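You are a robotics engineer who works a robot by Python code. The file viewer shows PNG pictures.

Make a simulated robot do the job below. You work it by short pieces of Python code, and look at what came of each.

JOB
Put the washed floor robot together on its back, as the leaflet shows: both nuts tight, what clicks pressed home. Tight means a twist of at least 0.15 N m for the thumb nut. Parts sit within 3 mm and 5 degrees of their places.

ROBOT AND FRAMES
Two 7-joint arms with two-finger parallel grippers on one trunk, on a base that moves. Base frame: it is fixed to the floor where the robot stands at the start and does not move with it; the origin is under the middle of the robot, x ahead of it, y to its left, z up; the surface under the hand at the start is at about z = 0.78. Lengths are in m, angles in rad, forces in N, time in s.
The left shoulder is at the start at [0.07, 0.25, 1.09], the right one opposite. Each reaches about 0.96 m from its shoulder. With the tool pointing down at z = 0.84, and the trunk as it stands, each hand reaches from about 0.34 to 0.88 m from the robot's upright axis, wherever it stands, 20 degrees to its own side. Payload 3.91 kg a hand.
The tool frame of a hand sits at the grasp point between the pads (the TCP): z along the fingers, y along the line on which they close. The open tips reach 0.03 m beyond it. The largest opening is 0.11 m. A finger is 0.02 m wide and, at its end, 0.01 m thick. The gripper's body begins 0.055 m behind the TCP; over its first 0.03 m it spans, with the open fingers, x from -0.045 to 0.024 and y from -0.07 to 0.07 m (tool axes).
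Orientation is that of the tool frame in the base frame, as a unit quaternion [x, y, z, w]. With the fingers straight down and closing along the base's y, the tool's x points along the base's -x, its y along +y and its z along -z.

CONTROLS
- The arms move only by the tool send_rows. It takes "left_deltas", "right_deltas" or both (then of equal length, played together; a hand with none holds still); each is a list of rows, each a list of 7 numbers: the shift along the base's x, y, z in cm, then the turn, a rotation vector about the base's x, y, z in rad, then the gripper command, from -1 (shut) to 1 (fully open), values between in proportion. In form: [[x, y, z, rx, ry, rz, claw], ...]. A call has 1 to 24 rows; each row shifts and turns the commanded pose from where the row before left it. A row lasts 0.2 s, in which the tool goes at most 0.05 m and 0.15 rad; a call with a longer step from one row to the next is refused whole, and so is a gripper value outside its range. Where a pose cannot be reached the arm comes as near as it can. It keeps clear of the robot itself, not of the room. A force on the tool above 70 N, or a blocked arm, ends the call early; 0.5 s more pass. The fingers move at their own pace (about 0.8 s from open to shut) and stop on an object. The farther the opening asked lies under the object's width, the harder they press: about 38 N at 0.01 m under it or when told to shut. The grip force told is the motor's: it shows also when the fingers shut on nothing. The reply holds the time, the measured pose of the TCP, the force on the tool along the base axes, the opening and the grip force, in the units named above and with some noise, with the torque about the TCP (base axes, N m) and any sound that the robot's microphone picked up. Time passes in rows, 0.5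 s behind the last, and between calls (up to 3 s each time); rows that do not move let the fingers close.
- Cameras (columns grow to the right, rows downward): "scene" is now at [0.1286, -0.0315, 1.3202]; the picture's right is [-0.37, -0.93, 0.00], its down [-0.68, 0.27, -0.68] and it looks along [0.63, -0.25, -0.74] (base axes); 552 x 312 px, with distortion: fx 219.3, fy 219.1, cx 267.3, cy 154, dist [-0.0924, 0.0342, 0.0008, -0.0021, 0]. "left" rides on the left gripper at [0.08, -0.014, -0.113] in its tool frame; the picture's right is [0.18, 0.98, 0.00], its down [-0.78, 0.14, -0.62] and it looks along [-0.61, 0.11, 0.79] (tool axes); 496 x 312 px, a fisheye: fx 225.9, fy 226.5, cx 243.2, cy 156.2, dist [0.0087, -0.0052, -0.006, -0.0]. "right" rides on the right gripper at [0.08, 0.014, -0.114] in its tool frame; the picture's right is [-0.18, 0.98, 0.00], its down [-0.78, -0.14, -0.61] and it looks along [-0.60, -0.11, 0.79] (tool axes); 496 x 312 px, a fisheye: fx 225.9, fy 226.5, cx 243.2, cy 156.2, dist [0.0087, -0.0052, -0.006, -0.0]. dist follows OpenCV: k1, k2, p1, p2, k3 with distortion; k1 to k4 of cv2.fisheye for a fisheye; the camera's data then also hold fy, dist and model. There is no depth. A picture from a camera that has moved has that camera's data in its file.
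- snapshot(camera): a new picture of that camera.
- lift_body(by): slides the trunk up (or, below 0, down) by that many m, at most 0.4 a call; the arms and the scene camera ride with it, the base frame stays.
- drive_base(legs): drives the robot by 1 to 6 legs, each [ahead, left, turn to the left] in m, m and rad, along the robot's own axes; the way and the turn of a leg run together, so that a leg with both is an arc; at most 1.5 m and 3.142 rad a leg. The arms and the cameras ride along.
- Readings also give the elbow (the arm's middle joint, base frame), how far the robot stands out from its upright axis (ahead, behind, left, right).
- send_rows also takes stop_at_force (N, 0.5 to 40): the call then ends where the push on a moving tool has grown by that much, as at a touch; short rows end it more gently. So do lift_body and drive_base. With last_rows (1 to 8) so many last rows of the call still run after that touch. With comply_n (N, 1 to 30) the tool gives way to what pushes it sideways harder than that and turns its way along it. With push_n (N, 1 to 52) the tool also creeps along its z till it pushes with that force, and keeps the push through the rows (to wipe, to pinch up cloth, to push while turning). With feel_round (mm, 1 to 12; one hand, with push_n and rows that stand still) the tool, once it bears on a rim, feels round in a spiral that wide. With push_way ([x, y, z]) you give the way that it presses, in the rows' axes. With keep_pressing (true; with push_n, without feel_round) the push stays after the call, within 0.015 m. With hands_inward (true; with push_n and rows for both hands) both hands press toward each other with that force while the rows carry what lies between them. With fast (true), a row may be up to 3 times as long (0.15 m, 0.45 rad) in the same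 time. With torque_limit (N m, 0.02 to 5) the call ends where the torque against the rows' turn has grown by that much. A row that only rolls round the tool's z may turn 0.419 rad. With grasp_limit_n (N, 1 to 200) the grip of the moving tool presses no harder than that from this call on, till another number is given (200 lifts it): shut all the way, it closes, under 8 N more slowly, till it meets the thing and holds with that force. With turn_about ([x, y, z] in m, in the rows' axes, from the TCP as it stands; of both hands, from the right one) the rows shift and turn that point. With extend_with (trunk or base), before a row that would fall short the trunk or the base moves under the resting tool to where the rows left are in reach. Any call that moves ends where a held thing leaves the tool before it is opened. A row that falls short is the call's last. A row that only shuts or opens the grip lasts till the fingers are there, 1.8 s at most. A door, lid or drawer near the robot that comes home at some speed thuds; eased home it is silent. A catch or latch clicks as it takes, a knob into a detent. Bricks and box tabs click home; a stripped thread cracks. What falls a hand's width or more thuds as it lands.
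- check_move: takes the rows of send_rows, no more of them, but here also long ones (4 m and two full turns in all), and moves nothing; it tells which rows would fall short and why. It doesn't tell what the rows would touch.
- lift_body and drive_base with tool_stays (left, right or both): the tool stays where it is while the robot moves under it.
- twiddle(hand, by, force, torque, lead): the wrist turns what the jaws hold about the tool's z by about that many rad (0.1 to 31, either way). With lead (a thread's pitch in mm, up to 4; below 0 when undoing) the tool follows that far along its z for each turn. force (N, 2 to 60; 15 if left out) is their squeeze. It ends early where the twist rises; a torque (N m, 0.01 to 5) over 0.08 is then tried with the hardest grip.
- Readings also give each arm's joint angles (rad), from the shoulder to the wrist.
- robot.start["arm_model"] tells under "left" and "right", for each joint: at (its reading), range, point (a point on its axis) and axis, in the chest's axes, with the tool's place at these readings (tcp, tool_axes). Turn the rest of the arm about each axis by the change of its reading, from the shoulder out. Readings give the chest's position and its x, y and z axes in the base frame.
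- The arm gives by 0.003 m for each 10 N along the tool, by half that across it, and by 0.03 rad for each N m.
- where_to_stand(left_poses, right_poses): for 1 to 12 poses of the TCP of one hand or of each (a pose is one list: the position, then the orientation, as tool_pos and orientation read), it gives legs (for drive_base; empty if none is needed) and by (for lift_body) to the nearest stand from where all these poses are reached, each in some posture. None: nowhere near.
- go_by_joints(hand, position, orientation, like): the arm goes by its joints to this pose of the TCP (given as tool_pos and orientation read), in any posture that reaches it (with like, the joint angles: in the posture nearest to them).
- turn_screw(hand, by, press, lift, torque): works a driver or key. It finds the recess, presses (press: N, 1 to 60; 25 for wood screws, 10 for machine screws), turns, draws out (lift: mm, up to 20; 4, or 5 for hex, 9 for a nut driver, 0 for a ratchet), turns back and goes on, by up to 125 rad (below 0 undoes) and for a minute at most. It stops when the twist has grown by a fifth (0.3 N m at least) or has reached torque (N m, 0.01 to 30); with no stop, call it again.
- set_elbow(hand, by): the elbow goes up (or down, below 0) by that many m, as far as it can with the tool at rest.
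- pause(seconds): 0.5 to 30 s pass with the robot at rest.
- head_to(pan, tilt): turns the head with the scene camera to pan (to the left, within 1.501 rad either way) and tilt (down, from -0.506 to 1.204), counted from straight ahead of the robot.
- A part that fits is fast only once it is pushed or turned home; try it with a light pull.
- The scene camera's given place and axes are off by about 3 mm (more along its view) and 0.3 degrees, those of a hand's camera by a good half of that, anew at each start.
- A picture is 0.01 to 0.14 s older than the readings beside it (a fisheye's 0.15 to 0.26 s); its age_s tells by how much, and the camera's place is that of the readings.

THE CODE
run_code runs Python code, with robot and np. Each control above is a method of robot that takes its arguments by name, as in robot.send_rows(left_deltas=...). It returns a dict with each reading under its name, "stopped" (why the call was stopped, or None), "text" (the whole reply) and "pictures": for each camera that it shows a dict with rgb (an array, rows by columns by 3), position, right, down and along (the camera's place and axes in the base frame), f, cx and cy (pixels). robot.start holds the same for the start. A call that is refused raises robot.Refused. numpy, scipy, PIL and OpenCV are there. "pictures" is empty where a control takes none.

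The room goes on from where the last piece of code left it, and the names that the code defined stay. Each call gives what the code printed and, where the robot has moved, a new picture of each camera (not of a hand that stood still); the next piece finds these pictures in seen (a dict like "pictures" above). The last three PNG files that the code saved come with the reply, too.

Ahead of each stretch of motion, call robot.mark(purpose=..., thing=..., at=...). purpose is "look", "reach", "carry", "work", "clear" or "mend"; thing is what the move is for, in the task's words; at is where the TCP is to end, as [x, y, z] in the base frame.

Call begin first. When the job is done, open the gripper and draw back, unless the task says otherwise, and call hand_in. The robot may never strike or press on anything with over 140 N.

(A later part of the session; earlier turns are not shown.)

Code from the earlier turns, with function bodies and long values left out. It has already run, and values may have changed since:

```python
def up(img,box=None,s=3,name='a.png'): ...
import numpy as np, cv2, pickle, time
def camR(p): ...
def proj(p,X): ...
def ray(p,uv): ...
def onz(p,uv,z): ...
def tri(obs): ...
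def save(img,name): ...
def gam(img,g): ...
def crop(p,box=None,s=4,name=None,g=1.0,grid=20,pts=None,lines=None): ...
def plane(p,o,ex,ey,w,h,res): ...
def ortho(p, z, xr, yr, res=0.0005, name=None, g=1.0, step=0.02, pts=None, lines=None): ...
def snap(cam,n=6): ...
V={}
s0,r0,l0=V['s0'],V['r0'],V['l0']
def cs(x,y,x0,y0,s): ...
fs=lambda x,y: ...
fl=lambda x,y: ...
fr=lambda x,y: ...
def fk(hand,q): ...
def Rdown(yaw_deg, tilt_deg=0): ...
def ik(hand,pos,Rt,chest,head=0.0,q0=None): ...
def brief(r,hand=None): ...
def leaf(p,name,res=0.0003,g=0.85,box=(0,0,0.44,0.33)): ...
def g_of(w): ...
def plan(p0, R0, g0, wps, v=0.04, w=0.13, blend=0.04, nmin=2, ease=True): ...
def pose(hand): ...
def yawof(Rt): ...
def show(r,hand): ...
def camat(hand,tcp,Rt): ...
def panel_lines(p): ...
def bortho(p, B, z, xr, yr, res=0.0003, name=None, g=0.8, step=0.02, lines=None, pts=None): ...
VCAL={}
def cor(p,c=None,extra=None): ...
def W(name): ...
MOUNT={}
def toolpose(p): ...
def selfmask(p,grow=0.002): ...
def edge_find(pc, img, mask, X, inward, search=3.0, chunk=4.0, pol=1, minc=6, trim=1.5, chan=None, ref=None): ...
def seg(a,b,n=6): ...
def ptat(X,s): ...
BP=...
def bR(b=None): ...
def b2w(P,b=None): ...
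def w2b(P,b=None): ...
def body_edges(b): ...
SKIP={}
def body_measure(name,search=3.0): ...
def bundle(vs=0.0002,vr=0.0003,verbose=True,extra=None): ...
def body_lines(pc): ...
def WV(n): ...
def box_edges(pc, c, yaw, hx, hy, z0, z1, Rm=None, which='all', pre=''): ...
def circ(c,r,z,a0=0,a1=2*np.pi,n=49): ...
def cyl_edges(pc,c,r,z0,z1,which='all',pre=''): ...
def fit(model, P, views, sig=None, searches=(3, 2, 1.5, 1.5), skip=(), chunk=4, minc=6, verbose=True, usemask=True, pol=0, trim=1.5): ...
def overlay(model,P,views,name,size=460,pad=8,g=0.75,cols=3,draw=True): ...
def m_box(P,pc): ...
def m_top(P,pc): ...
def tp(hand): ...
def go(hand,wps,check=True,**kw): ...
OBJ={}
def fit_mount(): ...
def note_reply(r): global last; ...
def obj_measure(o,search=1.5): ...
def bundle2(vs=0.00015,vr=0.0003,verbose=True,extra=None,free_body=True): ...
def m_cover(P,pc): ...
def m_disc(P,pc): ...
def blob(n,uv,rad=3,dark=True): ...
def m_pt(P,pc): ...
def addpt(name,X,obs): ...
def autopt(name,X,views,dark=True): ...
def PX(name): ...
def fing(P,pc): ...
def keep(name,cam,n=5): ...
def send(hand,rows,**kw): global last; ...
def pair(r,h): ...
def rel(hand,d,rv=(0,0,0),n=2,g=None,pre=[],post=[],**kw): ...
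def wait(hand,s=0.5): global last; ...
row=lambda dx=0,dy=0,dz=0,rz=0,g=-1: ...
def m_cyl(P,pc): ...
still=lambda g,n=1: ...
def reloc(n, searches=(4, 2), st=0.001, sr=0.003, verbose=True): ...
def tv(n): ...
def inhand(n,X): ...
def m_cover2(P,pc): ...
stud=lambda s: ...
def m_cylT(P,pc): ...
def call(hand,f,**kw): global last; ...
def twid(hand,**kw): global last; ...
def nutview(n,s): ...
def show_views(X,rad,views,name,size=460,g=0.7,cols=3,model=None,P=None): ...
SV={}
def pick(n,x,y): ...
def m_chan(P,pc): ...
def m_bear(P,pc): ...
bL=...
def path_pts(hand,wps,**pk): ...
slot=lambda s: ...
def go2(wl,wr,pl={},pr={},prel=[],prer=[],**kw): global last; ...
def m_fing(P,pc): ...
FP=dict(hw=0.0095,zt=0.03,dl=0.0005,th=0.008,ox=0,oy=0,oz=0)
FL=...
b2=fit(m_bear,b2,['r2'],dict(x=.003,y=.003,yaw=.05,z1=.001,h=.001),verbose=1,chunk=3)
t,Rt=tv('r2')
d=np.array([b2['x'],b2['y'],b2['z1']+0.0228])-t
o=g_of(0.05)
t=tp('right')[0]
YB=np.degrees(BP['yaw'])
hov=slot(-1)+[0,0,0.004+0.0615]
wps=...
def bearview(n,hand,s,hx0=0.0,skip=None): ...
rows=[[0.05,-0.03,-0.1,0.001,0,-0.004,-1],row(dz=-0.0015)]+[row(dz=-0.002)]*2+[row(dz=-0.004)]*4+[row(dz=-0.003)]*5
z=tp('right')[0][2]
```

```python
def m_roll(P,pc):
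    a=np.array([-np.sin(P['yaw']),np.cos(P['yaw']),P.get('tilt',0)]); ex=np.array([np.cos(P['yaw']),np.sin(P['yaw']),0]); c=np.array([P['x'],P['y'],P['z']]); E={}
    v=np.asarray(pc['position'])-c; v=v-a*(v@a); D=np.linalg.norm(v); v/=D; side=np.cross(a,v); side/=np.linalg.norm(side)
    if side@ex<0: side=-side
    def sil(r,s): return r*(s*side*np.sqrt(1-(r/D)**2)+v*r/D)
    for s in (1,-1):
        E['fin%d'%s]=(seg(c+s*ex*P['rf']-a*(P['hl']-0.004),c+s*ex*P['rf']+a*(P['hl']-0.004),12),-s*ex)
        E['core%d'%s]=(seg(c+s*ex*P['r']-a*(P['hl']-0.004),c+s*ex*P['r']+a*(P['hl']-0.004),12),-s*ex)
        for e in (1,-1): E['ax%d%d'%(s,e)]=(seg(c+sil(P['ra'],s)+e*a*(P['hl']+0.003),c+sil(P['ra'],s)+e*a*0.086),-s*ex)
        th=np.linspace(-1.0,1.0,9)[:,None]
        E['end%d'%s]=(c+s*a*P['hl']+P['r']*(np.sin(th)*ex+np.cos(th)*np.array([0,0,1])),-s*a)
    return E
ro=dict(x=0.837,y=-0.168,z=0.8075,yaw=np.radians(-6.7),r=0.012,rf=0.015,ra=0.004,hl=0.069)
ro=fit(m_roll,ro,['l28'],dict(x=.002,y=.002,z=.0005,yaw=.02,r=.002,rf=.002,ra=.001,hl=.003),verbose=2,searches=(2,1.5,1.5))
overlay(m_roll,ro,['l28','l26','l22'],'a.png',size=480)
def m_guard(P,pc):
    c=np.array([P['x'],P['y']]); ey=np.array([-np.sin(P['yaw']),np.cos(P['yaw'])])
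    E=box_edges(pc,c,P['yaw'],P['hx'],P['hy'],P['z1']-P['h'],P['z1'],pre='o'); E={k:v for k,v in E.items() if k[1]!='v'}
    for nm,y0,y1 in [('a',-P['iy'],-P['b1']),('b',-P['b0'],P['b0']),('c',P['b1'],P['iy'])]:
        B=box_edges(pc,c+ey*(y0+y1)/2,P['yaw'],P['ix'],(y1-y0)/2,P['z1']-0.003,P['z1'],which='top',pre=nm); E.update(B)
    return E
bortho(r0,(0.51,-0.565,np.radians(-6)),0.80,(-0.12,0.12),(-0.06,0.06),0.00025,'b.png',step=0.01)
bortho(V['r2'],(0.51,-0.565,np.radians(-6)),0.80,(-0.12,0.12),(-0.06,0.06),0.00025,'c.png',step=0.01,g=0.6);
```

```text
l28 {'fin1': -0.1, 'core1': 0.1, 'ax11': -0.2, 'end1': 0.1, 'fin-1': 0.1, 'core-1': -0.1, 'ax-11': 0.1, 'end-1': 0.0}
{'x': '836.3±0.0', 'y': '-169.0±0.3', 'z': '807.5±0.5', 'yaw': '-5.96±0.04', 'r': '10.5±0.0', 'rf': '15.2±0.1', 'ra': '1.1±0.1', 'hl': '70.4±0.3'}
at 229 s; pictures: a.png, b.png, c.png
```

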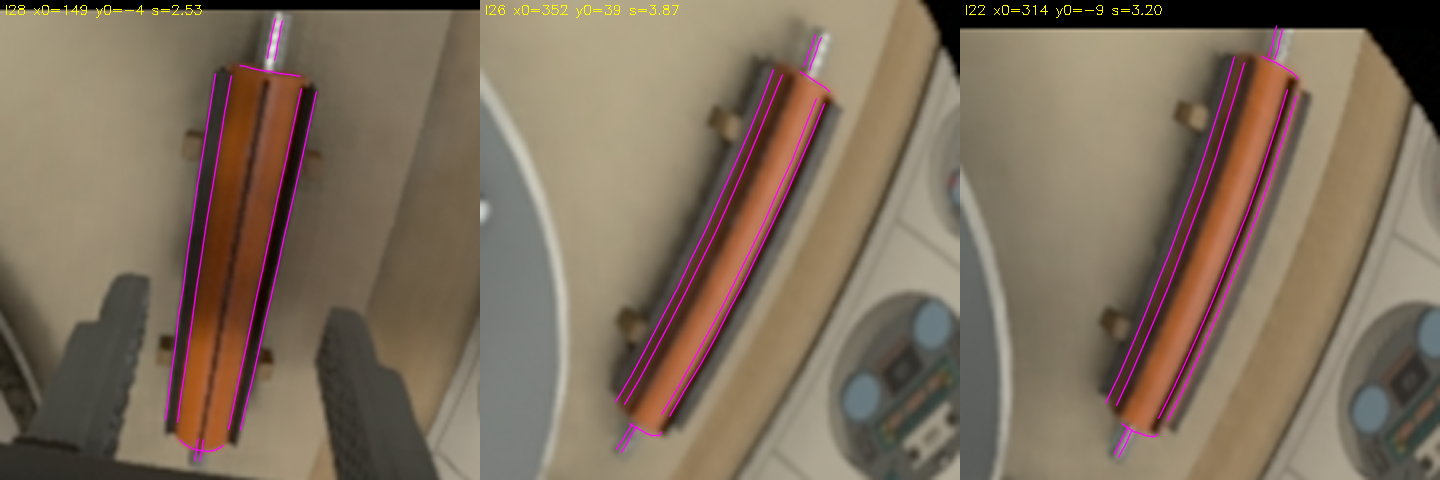

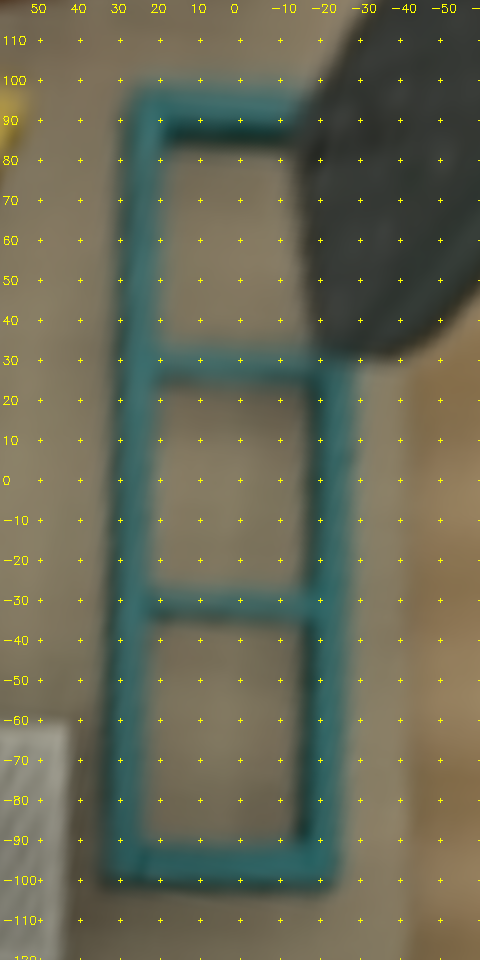

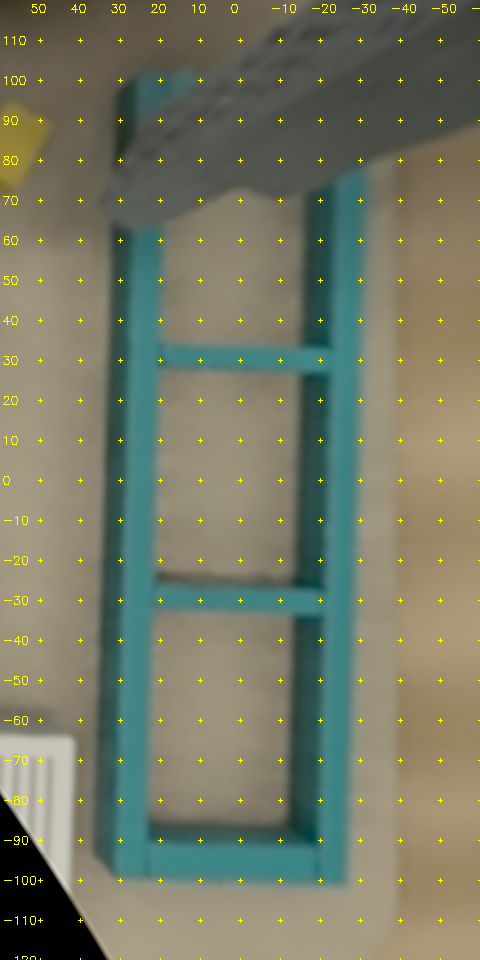

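```python
gu=dict(x=0.5098,y=-0.5645,yaw=np.radians(-7.2-90),hx=0.0285,hy=0.099,z1=0.802,h=0.010,ix=0.0205,iy=0.090,b0=0.027,b1=0.033)
gu=fit(m_guard,gu,['r0','r1','r2','s1','s0'],dict(x=.003,y=.003,yaw=.03,hx=.002,hy=.002,z1=.003,h=.002,ix=.002,iy=.002,b0=.002,b1=.002),verbose=1,searches=(2,1.5,1.5))
robot.mark(purpose='clear',thing='right roller bearing',at=[0.59,-0.34,0.905])
o=g_of(0.05)
send('right',[row(dz=0.007),row(g=o),row(dz=0.008,g=o),row(dz=0.016,g=o)])
rg=np.array([0.8363,-0.169,0.8325]); gg=np.array([gu['x'],gu['y'],gu['z1']+0.022]); gy=np.degrees(gu['yaw'])+90
robot.mark(purpose='reach',thing='roller (left hand) and roller guard (right hand)',at=rg.tolist())
go2([(rg,Rdown(-96.0),g_of(0.042))],[([0.58,-0.37,0.93],Rdown(-85),g_of(0.06)),([0.52,-0.54,0.915],Rdown(gy-12),g_of(0.076)),(gg+[0,0,0.045],Rdown(gy),g_of(0.076))],pl=dict(v=0.008),pr=dict(blend=0.03))
wait('left')
keep('l29','left'); keep('r5','right')
a=fit(m_roll,dict(ro,ra=0.004),['l29'],dict(x=.002,y=.002,z=.001,yaw=.02),verbose=2,searches=(2,1.5,1.5),skip=['ax11','ax-11','ax1-1','ax-1-1'])
t,Rt=tv('l29'); print(t,yawof(Rt),np.round(inhand('l29',[a['x'],a['y'],a['z']])*1e3,1))
crop(V['l29'],(140,0,360,200),5,'b.png',g=0.8);
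```

```text
{'x': '510.6±0.1', 'y': '-562.4±0.1', 'yaw': '-97.88±0.03', 'hx': '28.8±0.0', 'hy': '99.7±0.1', 'z1': '803.7±0.1', 'h': '10.4±0.1', 'ix': '21.2±0.0', 'iy': '90.1±0.2', 'b0': '26.8±0.1', 'b1': '32.8±0.1'}
t 230.2 right pos [0.5886, -0.3418, 0.9046] yaw -96.2 z [0. 0.] F [0.2, 0.0, -0.7] T [0.0, 0.02, 0.0] w 0.0497 gf 0.0 stopped None ["right joints allow a turn about the tool's z of: [3.142, -2.793]"]
t 233.7 left pos [0.8347, -0.1688, 0.8303] yaw -96.3 z [0.003 0.003] F [-0.5, 0.5, -0.7] T [-0.02, -0.01, 0.0] w 0.0417 gf 0.0 stopped None ["left joints allow a turn about the tool's z of: [2.094, -4.538]", "right joints allow a turn about the tool's z of: [5.061, -1.047]"]
   rows 14 err mm [-0.3 -0.1  0.8]
t 233.7 right pos [0.51, -0.5625, 0.8688] yaw -7.8 z [-0.002  0.002] F [-0.6, 0.2, 0.3] T [-0.02, -0.05, -0.01] w 0.0759 gf 0.1 stopped None ["left joints allow a turn about the tool's z of: [2.094, -4.538]", "right joints allow a turn about the tool's z of: [5.061, -1.047]"]
   rows 14 err mm [-0.2  1.9 -1. ]
t 234.2 left pos [0.8348, -0.1688, 0.8303] yaw -96.3 z [0.003 0.003] F [0.6, -1.2, -0.8] T [0.02, 0.01, -0.02] w 0.0417 gf 0.1 stopped None []
  l29 {'fin1': -0.0, 'core1': 0.0, 'end1': 0.0, 'fin-1': 0.2, 'core-1': -0.0}
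{'x': '836.9±0.0', 'y': '-169.2±0.1', 'z': '810.4±0.2', 'yaw': '-6.07±0.04'}
[ 0.836  -0.1691  0.8333] -96.15465545723647 [-0.   0.8 22.9]
at 234 s; pictures: scene, right, left, b.png
```

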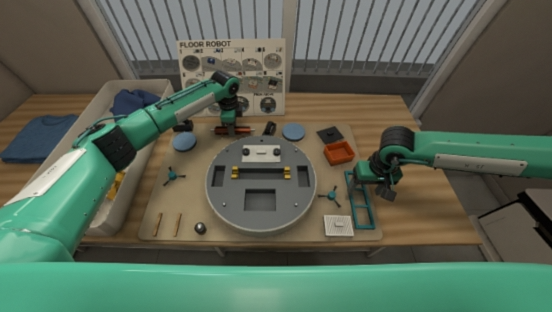

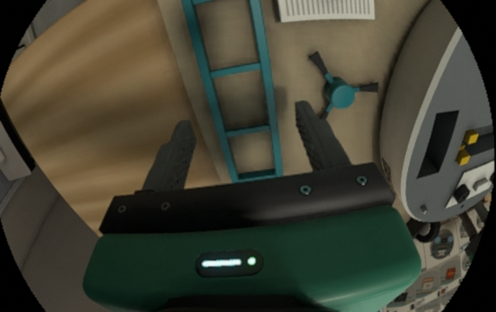

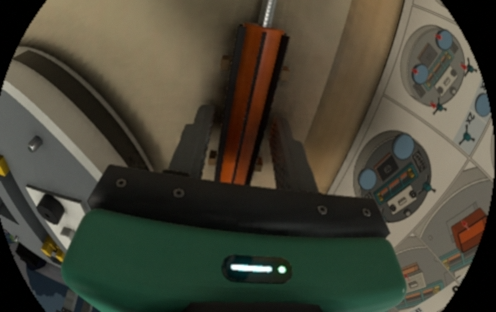

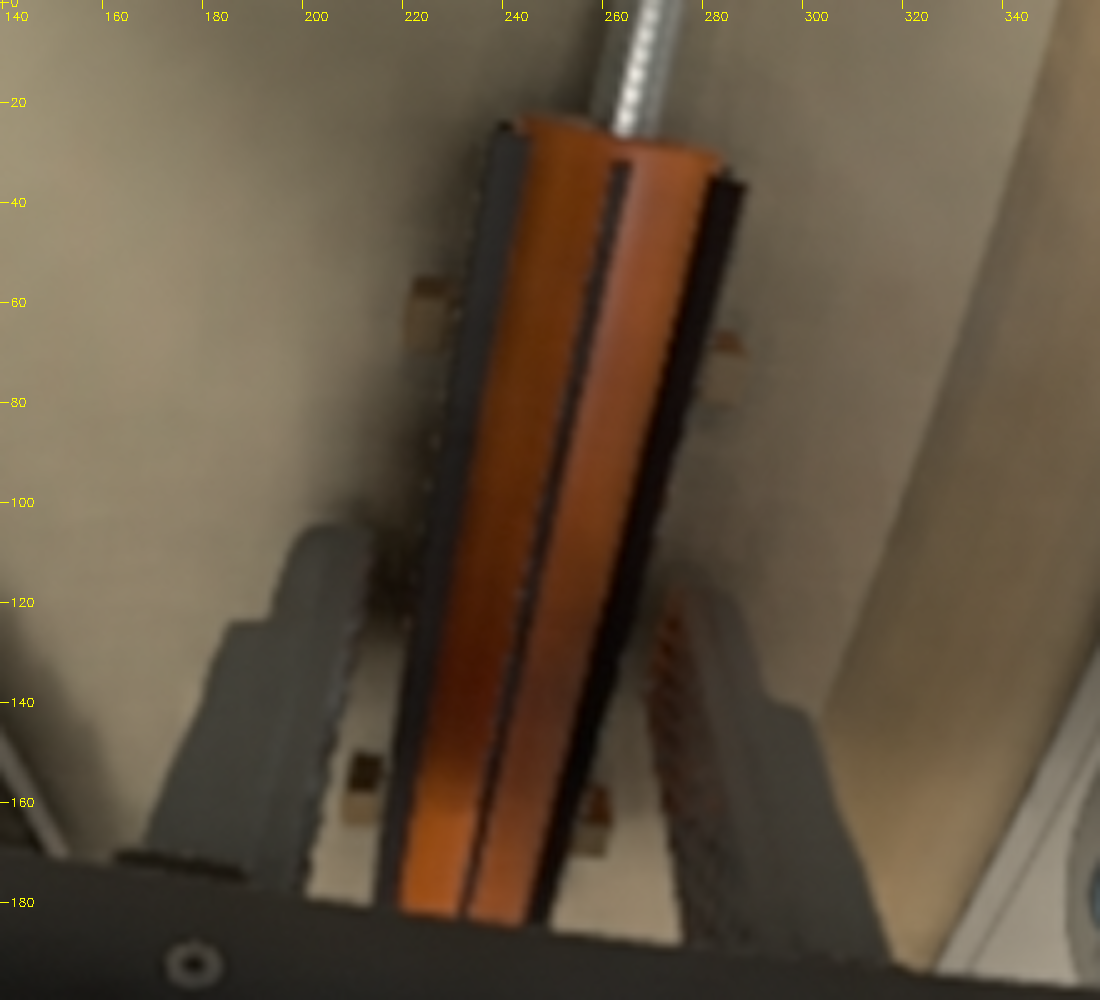

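```python
send('left',[row(0.0007,0,0,g=g_of(0.034)),row(g=-1)])
keep('l30','left'); crop(V['l30'],(140,0,360,200),5,'b.png',g=0.7);
```

```text
t 235.2 left pos [0.8373, -0.1691, 0.832] yaw -96.3 z [0.003 0.003] F [0.3, 0.0, -0.9] T [-0.04, 0.0, 0.0] w 0.0312 gf 37.9 stopped None ["left joints allow a turn about the tool's z of: [2.094, -4.538]"]
at 235 s; pictures: scene, left, b.png
```

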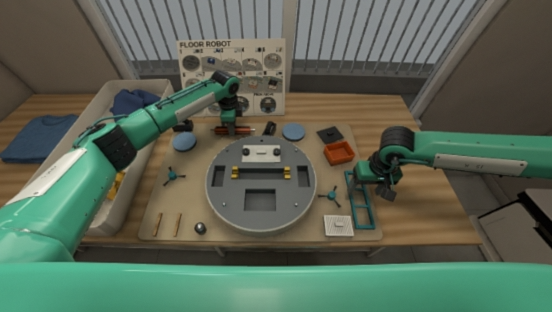

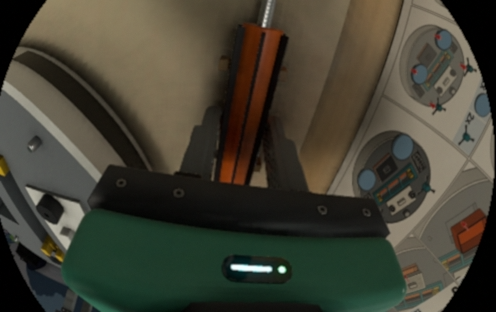

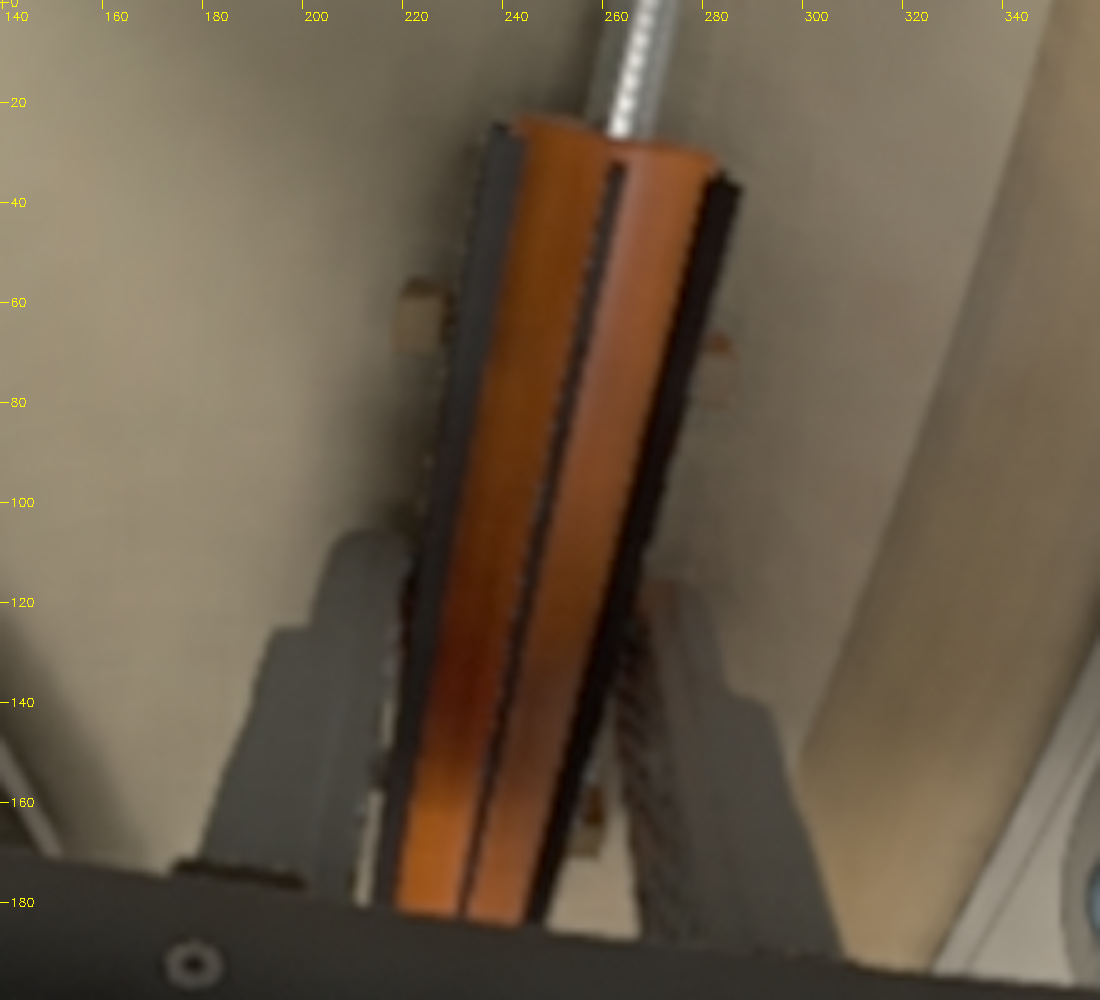

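```python
t=tp('left')[0]; YB=np.degrees(BP['yaw']); rc=b2w([0.0095,0,0]); hov=rc+[0,0,0.043]
wps=[(t+[0,0,0.05],None,-1),([0.80,-0.183,0.93],None,-1),(hov+[0.018,0.007,0.033],Rdown(YB-90),-1),(hov,Rdown(YB-90),-1)]
print(path_pts('left',wps,blend=0.025,v=0.035))
robot.mark(purpose='carry',thing='roller',at=(rc+[0,0,0.031]).tolist())
go('left',wps,blend=0.025,v=0.035)
wait('left')
def rollview(n):
    keep(n,'left'); SKIP[n]=['bay','roll']; reloc(n); t,Rt=tv(n); X=t+Rt.apply([0,0,0.0229])
    a=fit(m_roll,dict(ro,x=X[0],y=X[1],z=X[2],yaw=np.radians(yawof(Rt)+90)),[n],dict(x=.002,y=.002,z=.001,yaw=.02),verbose=2,searches=(2,1.5,1.5),skip=['ax11','ax-11','ax1-1','ax-1-1'])
    X=np.array([a['x'],a['y'],a['z']]); print('tcp',t,yawof(Rt),Rt.apply([0,0,1]),'body',np.round(w2b(X)*1e3,1),'inhand',np.round(inhand(n,X)*1e3,1),'dyaw',YB-np.degrees(a['yaw']))
    pc=WV(n); crop(V[n],(130,0,370,200),5,'a.png',g=0.7,lines=body_lines(pc)); return a
ro31=rollview('l31'); keep('s9','scene',4); crop(V['s9'],(210,130,320,210),10,'b.png',g=0.8);
```

```text
[[ 0.8357 -0.1689  0.8466]
 [ 0.8331 -0.1699  0.877 ]
 [ 0.8186 -0.1757  0.905 ]
 [ 0.7962 -0.1844  0.9259]
 [ 0.7665 -0.1956  0.9301]
 [ 0.7362 -0.207   0.9302]
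 [ 0.706  -0.2184  0.9303]
 [ 0.6758 -0.2298  0.9304]
 [ 0.6456 -0.2412  0.9305]
 [ 0.6168 -0.2521  0.9231]
 [ 0.6034 -0.2572  0.906 ]
 [ 0.5988 -0.259   0.8976]]
t 238.1 left pos [0.6002, -0.2616, 0.8986] yaw -96.2 z [-0.001 -0.001] F [-0.4, -0.1, -1.0] T [0.02, 0.01, 0.0] w 0.0312 gf 37.3 stopped None ["left joints allow a turn about the tool's z of: [2.967, -3.316]"]
   rows 12 at [ 0.6006 -0.2604  0.8989] err mm [ 1.7 -1.4  1.3]
t 238.6 left pos [0.6, -0.2616, 0.8982] yaw -96.2 z [-0.001 -0.001] F [0.4, 0.3, -0.3] T [0.0, 0.01, 0.01] w 0.0312 gf 38.2 stopped None []
l31 62 mad 0.06 shift mm (base) [-1.34 -0.63 -0.41] turn mrad (base) [-3.09 -0.51  1.  ]
  l31 {'fin1': -0.1, 'core1': 0.0, 'end1': 0.0, 'fin-1': -0.5, 'core-1': 0.1}
{'x': '599.9±0.0', 'y': '-261.9±0.1', 'z': '873.8±0.3', 'yaw': '-5.92±0.05'}
tcp [ 0.5992 -0.2615  0.8984] -96.06944652585177 [-0.0015 -0.0041 -1.    ] body [10.8 -2.8 19.2] inhand [-0.3  0.7 24.6] dyaw -0.08381996992337992
at 239 s; pictures: scene, left, a.png, b.png
```

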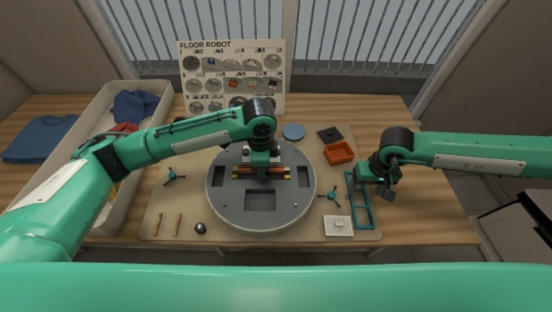

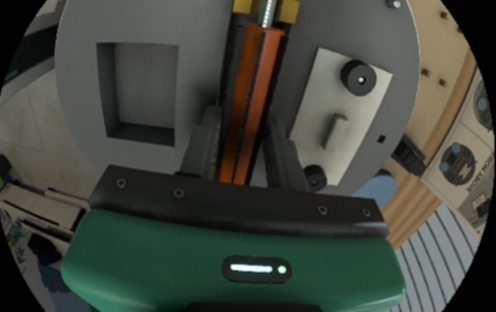

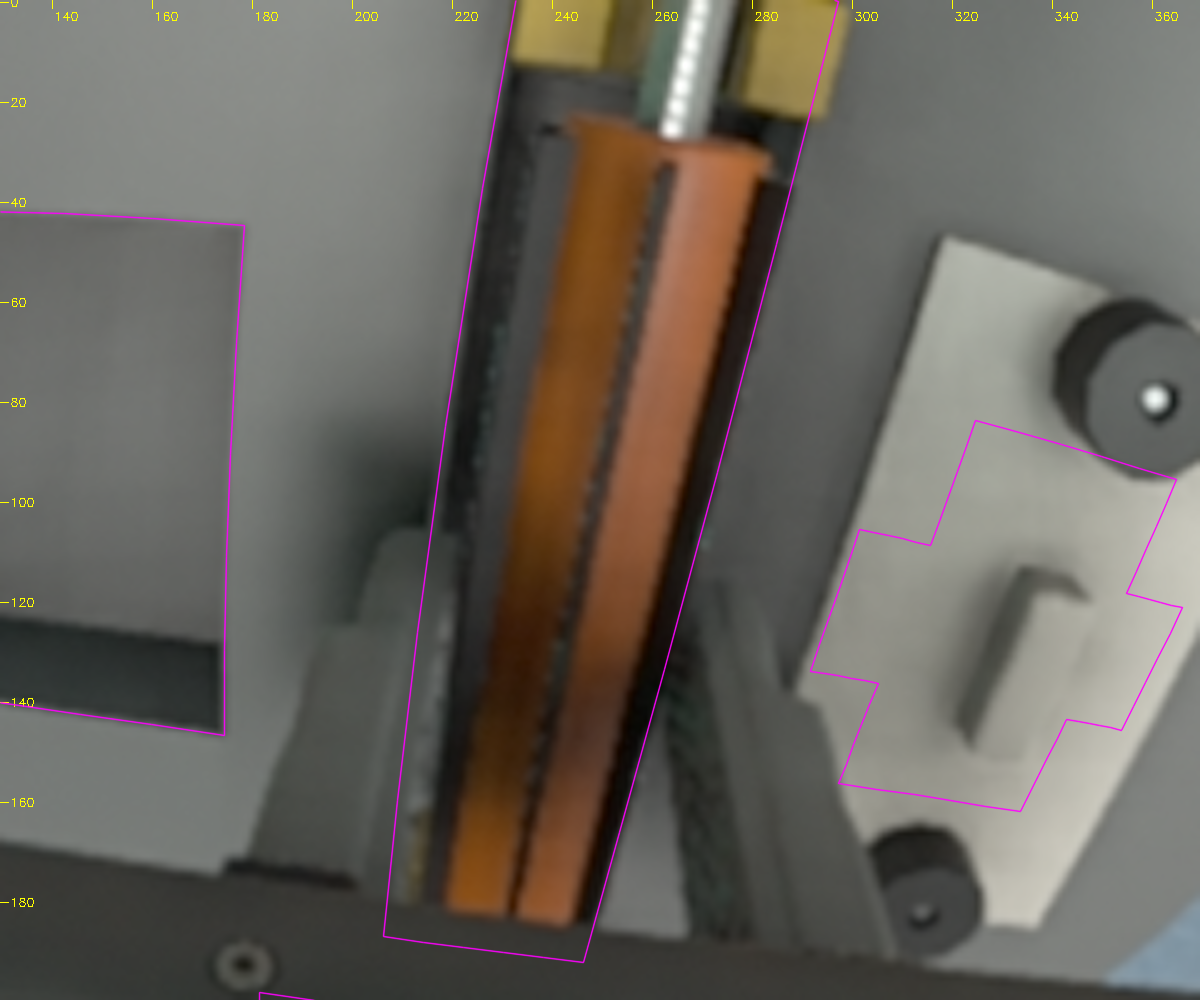

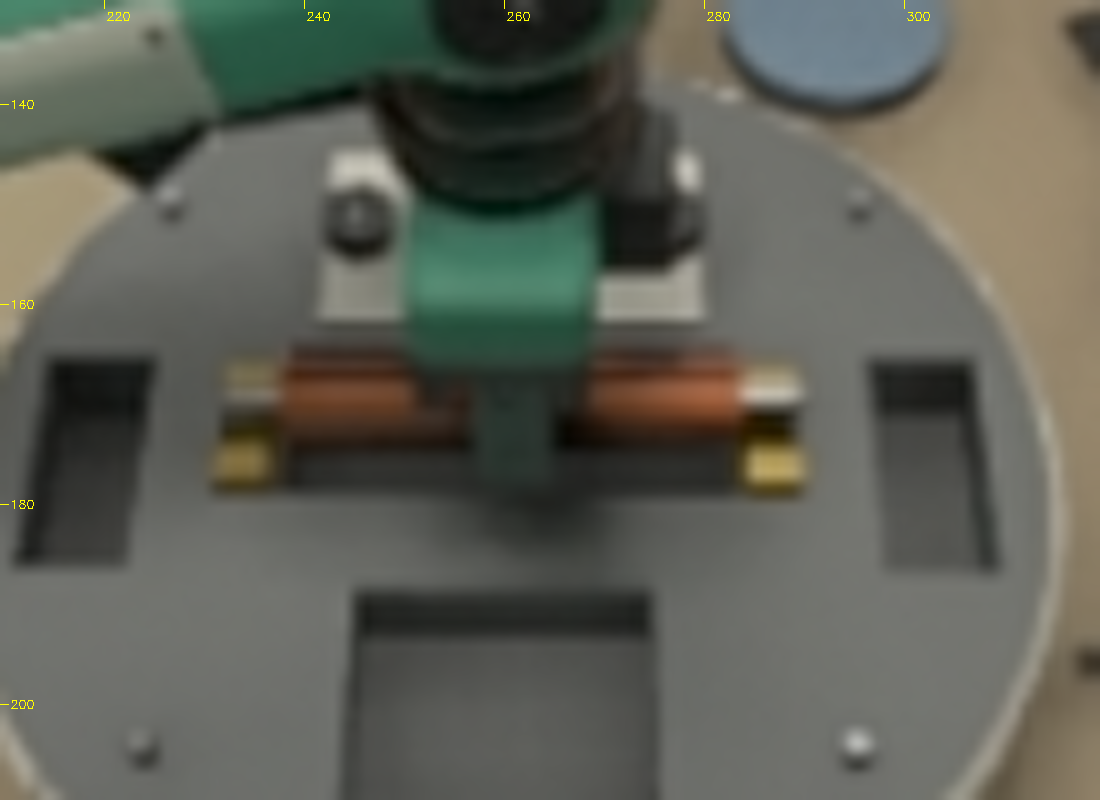

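```python
rows=[row(-0.0007,0.0028,-0.002),row(dz=-0.002)]+[row(dz=-0.003)]*3+[row(dz=-0.001)]
r=send('left',rows,stop_at_force=4)
wait('left')
ro32=rollview('l32')
```

```text
t 240.5 left pos [0.5984, -0.2579, 0.8856] yaw -96.2 z [-0.001 -0.001] F [0.7, -0.9, -0.6] T [0.0, -0.03, -0.01] w 0.0312 gf 38.0 stopped stopped in row 6 (left hand): the force on the tool changed by as much as was asked; the commanded pose now lies on the row's line, as far along as the tool got ["left joints allow a turn about the tool's z of: [2.967, -3.316]", "stopped in row 6 (left hand): the force on the tool changed by as much as was asked; the commanded pose now lies on the row's line, as far along as the tool got"]
t 241.0 left pos [0.5984, -0.2579, 0.8856] yaw -96.2 z [-0.001 -0.001] F [0.9, 0.3, 0.4] T [-0.03, 0.02, 0.01] w 0.0312 gf 38.2 stopped None []
l32 62 mad 0.07 shift mm (base) [-0.8  -0.07  0.09] turn mrad (base) [-2.38 -0.9   0.85]
  l32 {'fin1': -0.4, 'core1': 0.1, 'end1': -0.0, 'fin-1': -0.3, 'core-1': 0.0}
{'x': '598.8±0.1', 'y': '-258.6±0.1', 'z': '859.5±0.3', 'yaw': '-5.95±0.05'}
tcp [ 0.5982 -0.2578  0.8843] -96.10149399723288 [-0.0019 -0.0049 -1.    ] body [9.4 0.4 4.9] inhand [-0.5  0.7 24.8] dyaw -0.060066433137907715
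at 241 s; pictures: scene, left, a.png
```

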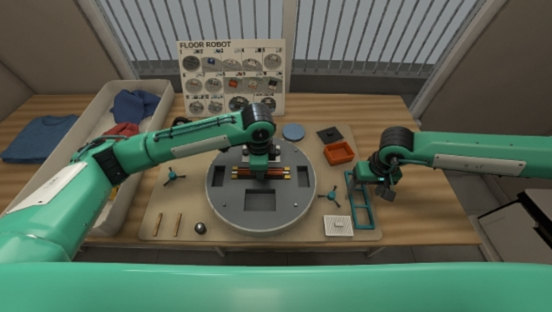

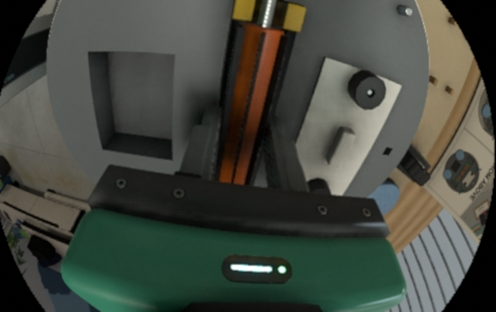

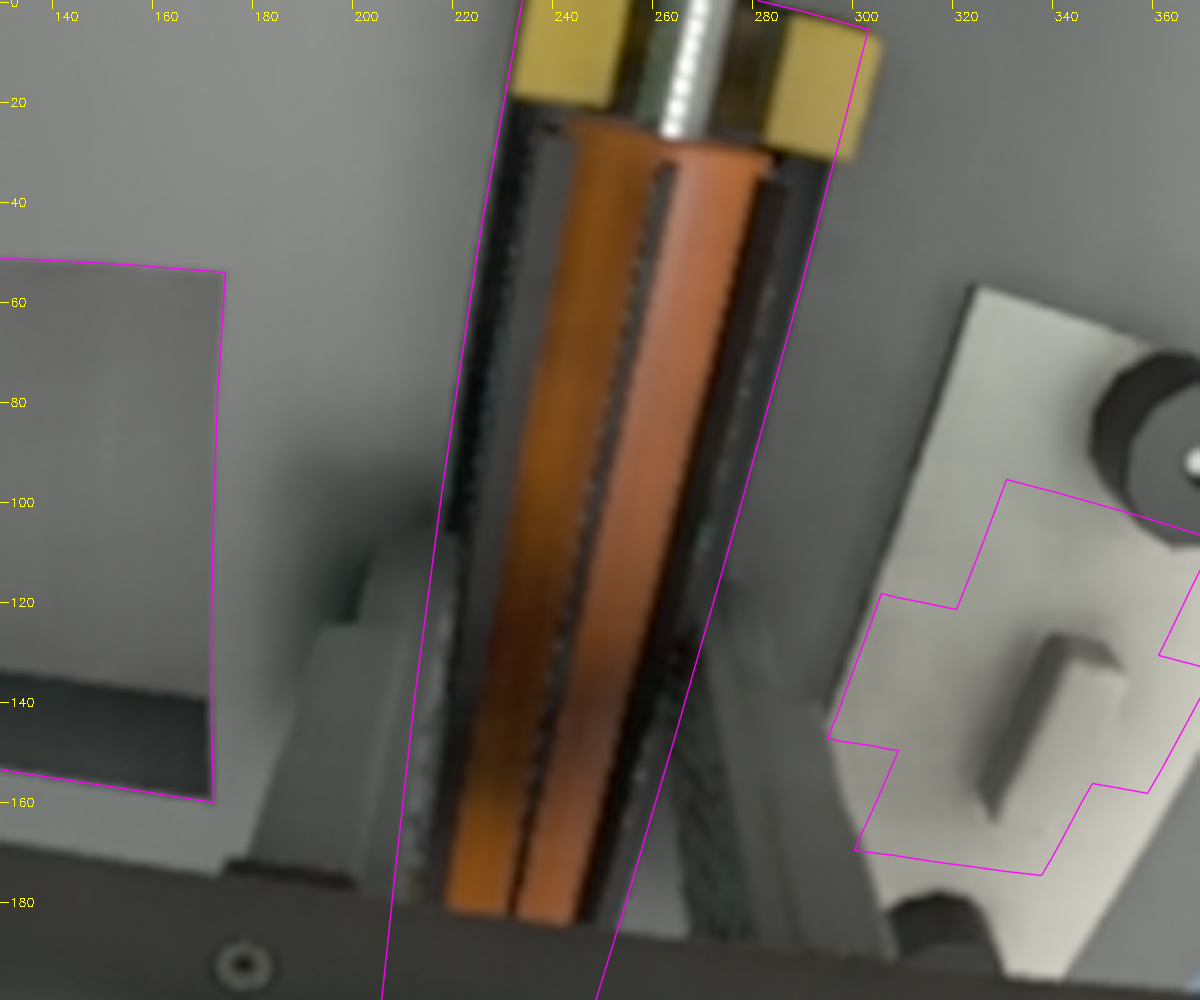

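```python
o=g_of(0.040)
robot.mark(purpose='clear',thing='roller',at=[0.5984,-0.258,0.90])
send('left',[row(0,-0.0003,0.0007),row(g=o),row(g=o),row(dz=0.006,g=o),row(dz=0.008,g=o)])
wait('left')
n='l33'; keep(n,'left'); SKIP[n]=['bay','roll']; reloc(n); keep('s10','scene',4)
X=b2w([0.0095,0,-0.0085])
a=fit(m_roll,dict(ro,x=X[0],y=X[1],z=X[2],yaw=BP['yaw'],tilt=0),[n],dict(x=.002,y=.002,z=.004,yaw=.02,tilt=0.03),verbose=2,searches=(3,2,1.5,1.5),skip=['ax11','ax-11','ax1-1','ax-1-1'])
print(np.round(w2b([a['x'],a['y'],a['z']])*1e3,1))
pc=WV(n); crop(V[n],(130,0,370,200),5,'a.png',g=0.7,lines=[proj(pc,X_) for X_,i in m_roll(a,pc).values()]); crop(V['s10'],(210,130,320,210),10,'b.png',g=0.8);
```

```text
t 242.8 left pos [0.5996, -0.2583, 0.8985] yaw -95.7 z [-0.003  0.   ] F [-0.2, 0.4, 0.5] T [0.03, 0.0, -0.01] w 0.0406 gf 0.0 stopped None ["left joints allow a turn about the tool's z of: [2.967, -3.316]"]
t 243.3 left pos [0.5995, -0.2583, 0.8984] yaw -95.7 z [-0.004 -0.001] F [-0.3, 0.5, 0.6] T [0.01, 0.01, 0.02] w 0.0406 gf 0.1 stopped None []
l33 56 mad 0.05 shift mm (base) [-0.05  0.19 -0.66] turn mrad (base) [-3.26 -1.07  1.94]
  l33 {'fin1': 0.1, 'core1': -0.6, 'end1': 0.0, 'fin-1': 0.4, 'core-1': -0.3}
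{'x': '597.8±0.1', 'y': '-258.8±0.2', 'z': '844.8±0.5', 'yaw': '-6.26±0.08', 'tilt': '2.46±0.66'}
[ 8.5  0.1 -9.8]
at 243 s; pictures: scene, left, a.png, b.png
```

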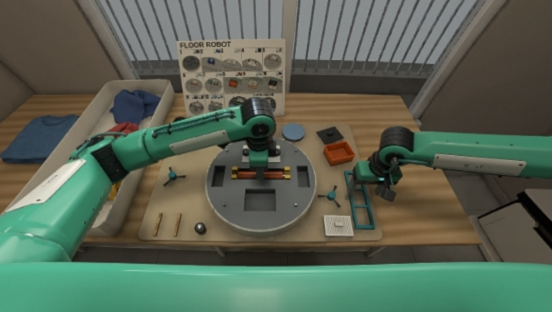

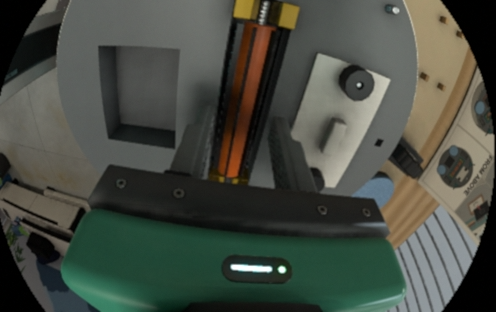

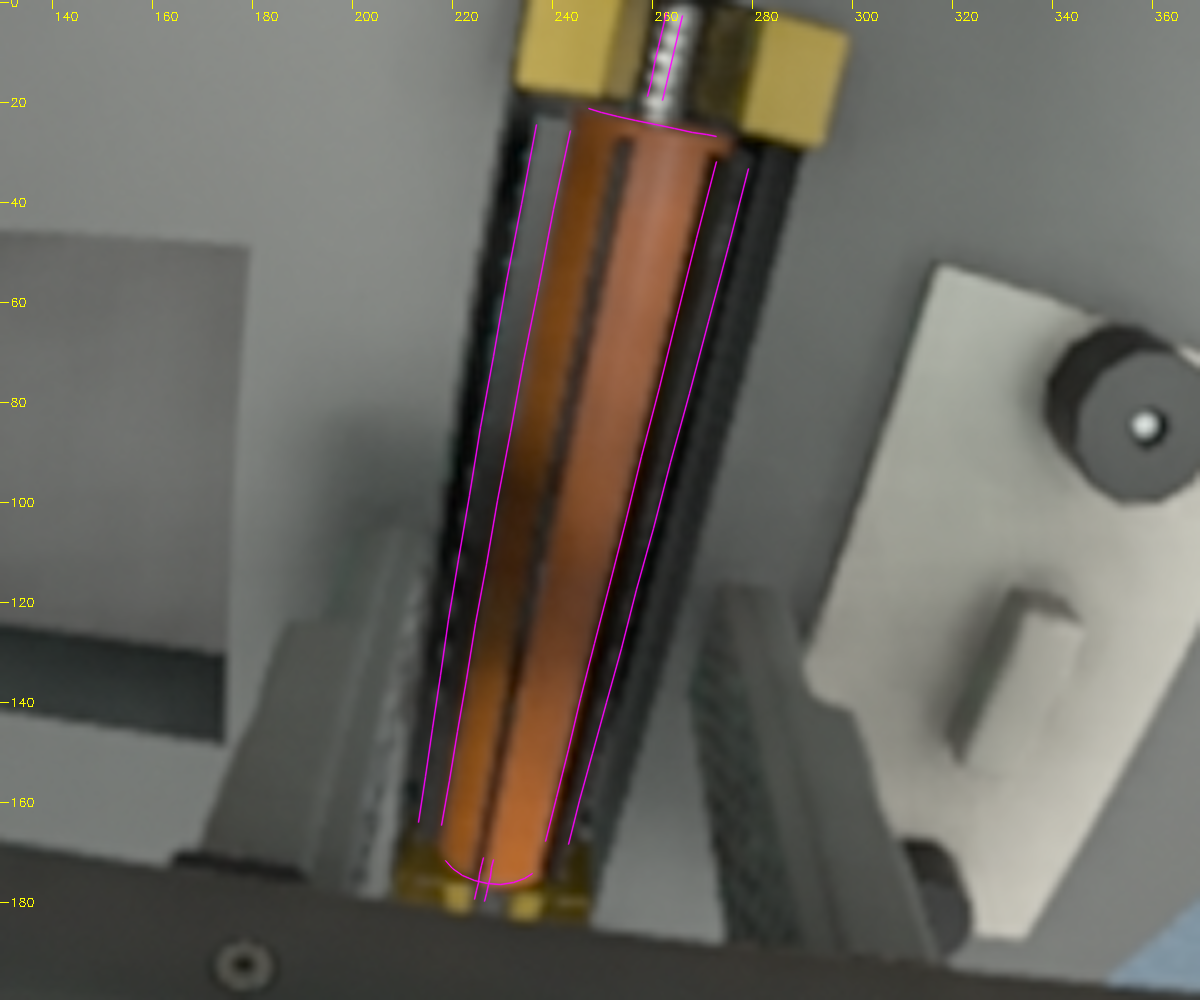

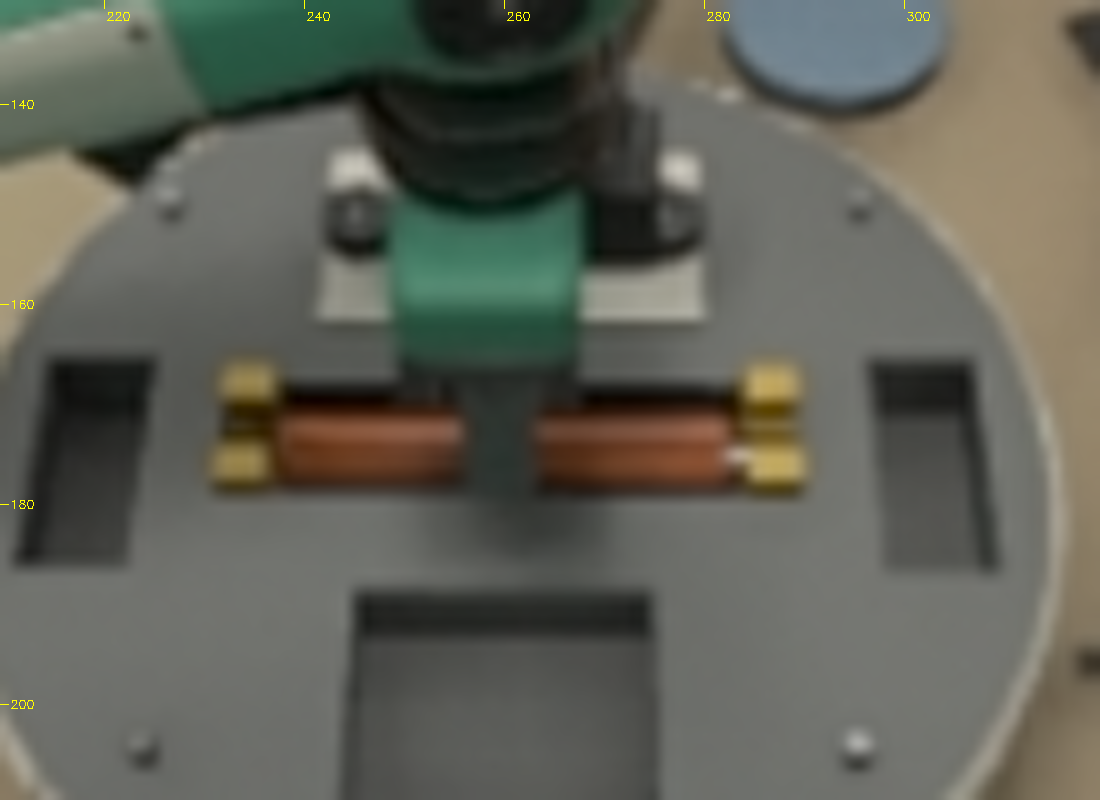

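```python
robot.mark(purpose='work',thing='roller',at=(b2w([0.0095,0,0.036])).tolist())
send('left',[row(-0.0005,0,0.001,g=0-0.6),row(g=-1)])
r=send('left',[row(dz=-0.002)]*6,stop_at_force=4)
z0=tp('left')[0]; print(w2b(z0))
r=send('left',[row()]*7,push_n=32)
print(w2b(tp('left')[0]))
n='l34'; keep(n,'left'); SKIP[n]=['bay','roll']; reloc(n); print(w2b(tv(n)[0]))
```

```text
t 244.0 left pos [0.5995, -0.2581, 0.8985] yaw -95.7 z [-0.004  0.002] F [-0.1, -0.5, 0.3] T [0.01, 0.01, -0.01] w 0.0 gf 25.8 stopped None ["left joints allow a turn about the tool's z of: [2.967, -3.316]"]
t 245.6 left pos [0.6001, -0.2593, 0.8887] yaw -95.7 z [-0.004  0.002] F [0.6, -0.3, 0.6] T [0.02, -0.04, -0.02] w 0.0 gf 26.1 stopped None ["left joints allow a turn about the tool's z of: [2.967, -3.316]"]
[0.0094 0.0005 0.0344]
t 247.1 left pos [0.5984, -0.2583, 0.8887] yaw -95.7 z [ 0.006 -0.003] F [1.1, 1.7, 31.7] T [0.11, -0.02, -0.02] w 0.0 gf 26.0 stopped None ["left joints allow a turn about the tool's z of: [2.967, -3.316]"]
[0.0082 0.0017 0.034 ]
l34 72 mad 0.06 shift mm (base) [ 0.69 -0.48 -0.41] turn mrad (base) [-2.38 -1.25  0.85]
[0.0091 0.0011 0.0338]
at 247 s; pictures: scene, left
```

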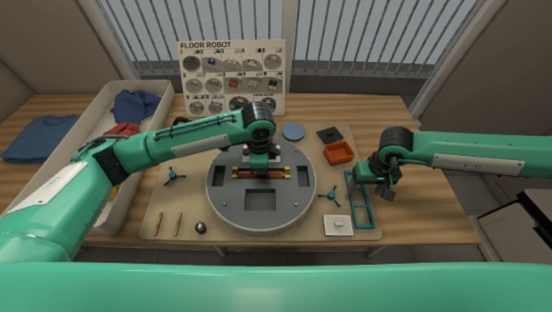

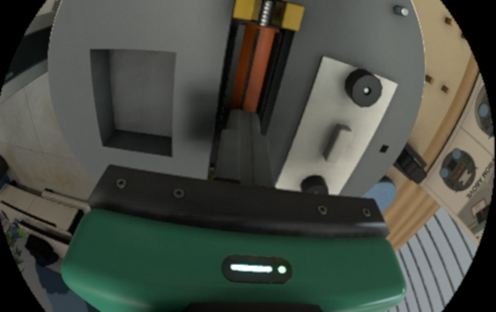

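```python
show_views([0.88,0.025,0.82],0.055,['l21','l0','l1','l4','l5','s1'],'a.png',g=0.5)
wl={'A':None}
SVa=dict(SV)
show_views([0.825,-0.305,0.82],0.055,['l7','l8','l1','l16','l17','l22'],'b.png',g=0.5)
SVb=dict(SV)
```

```text
at 247 s; pictures: a.png, b.png
```

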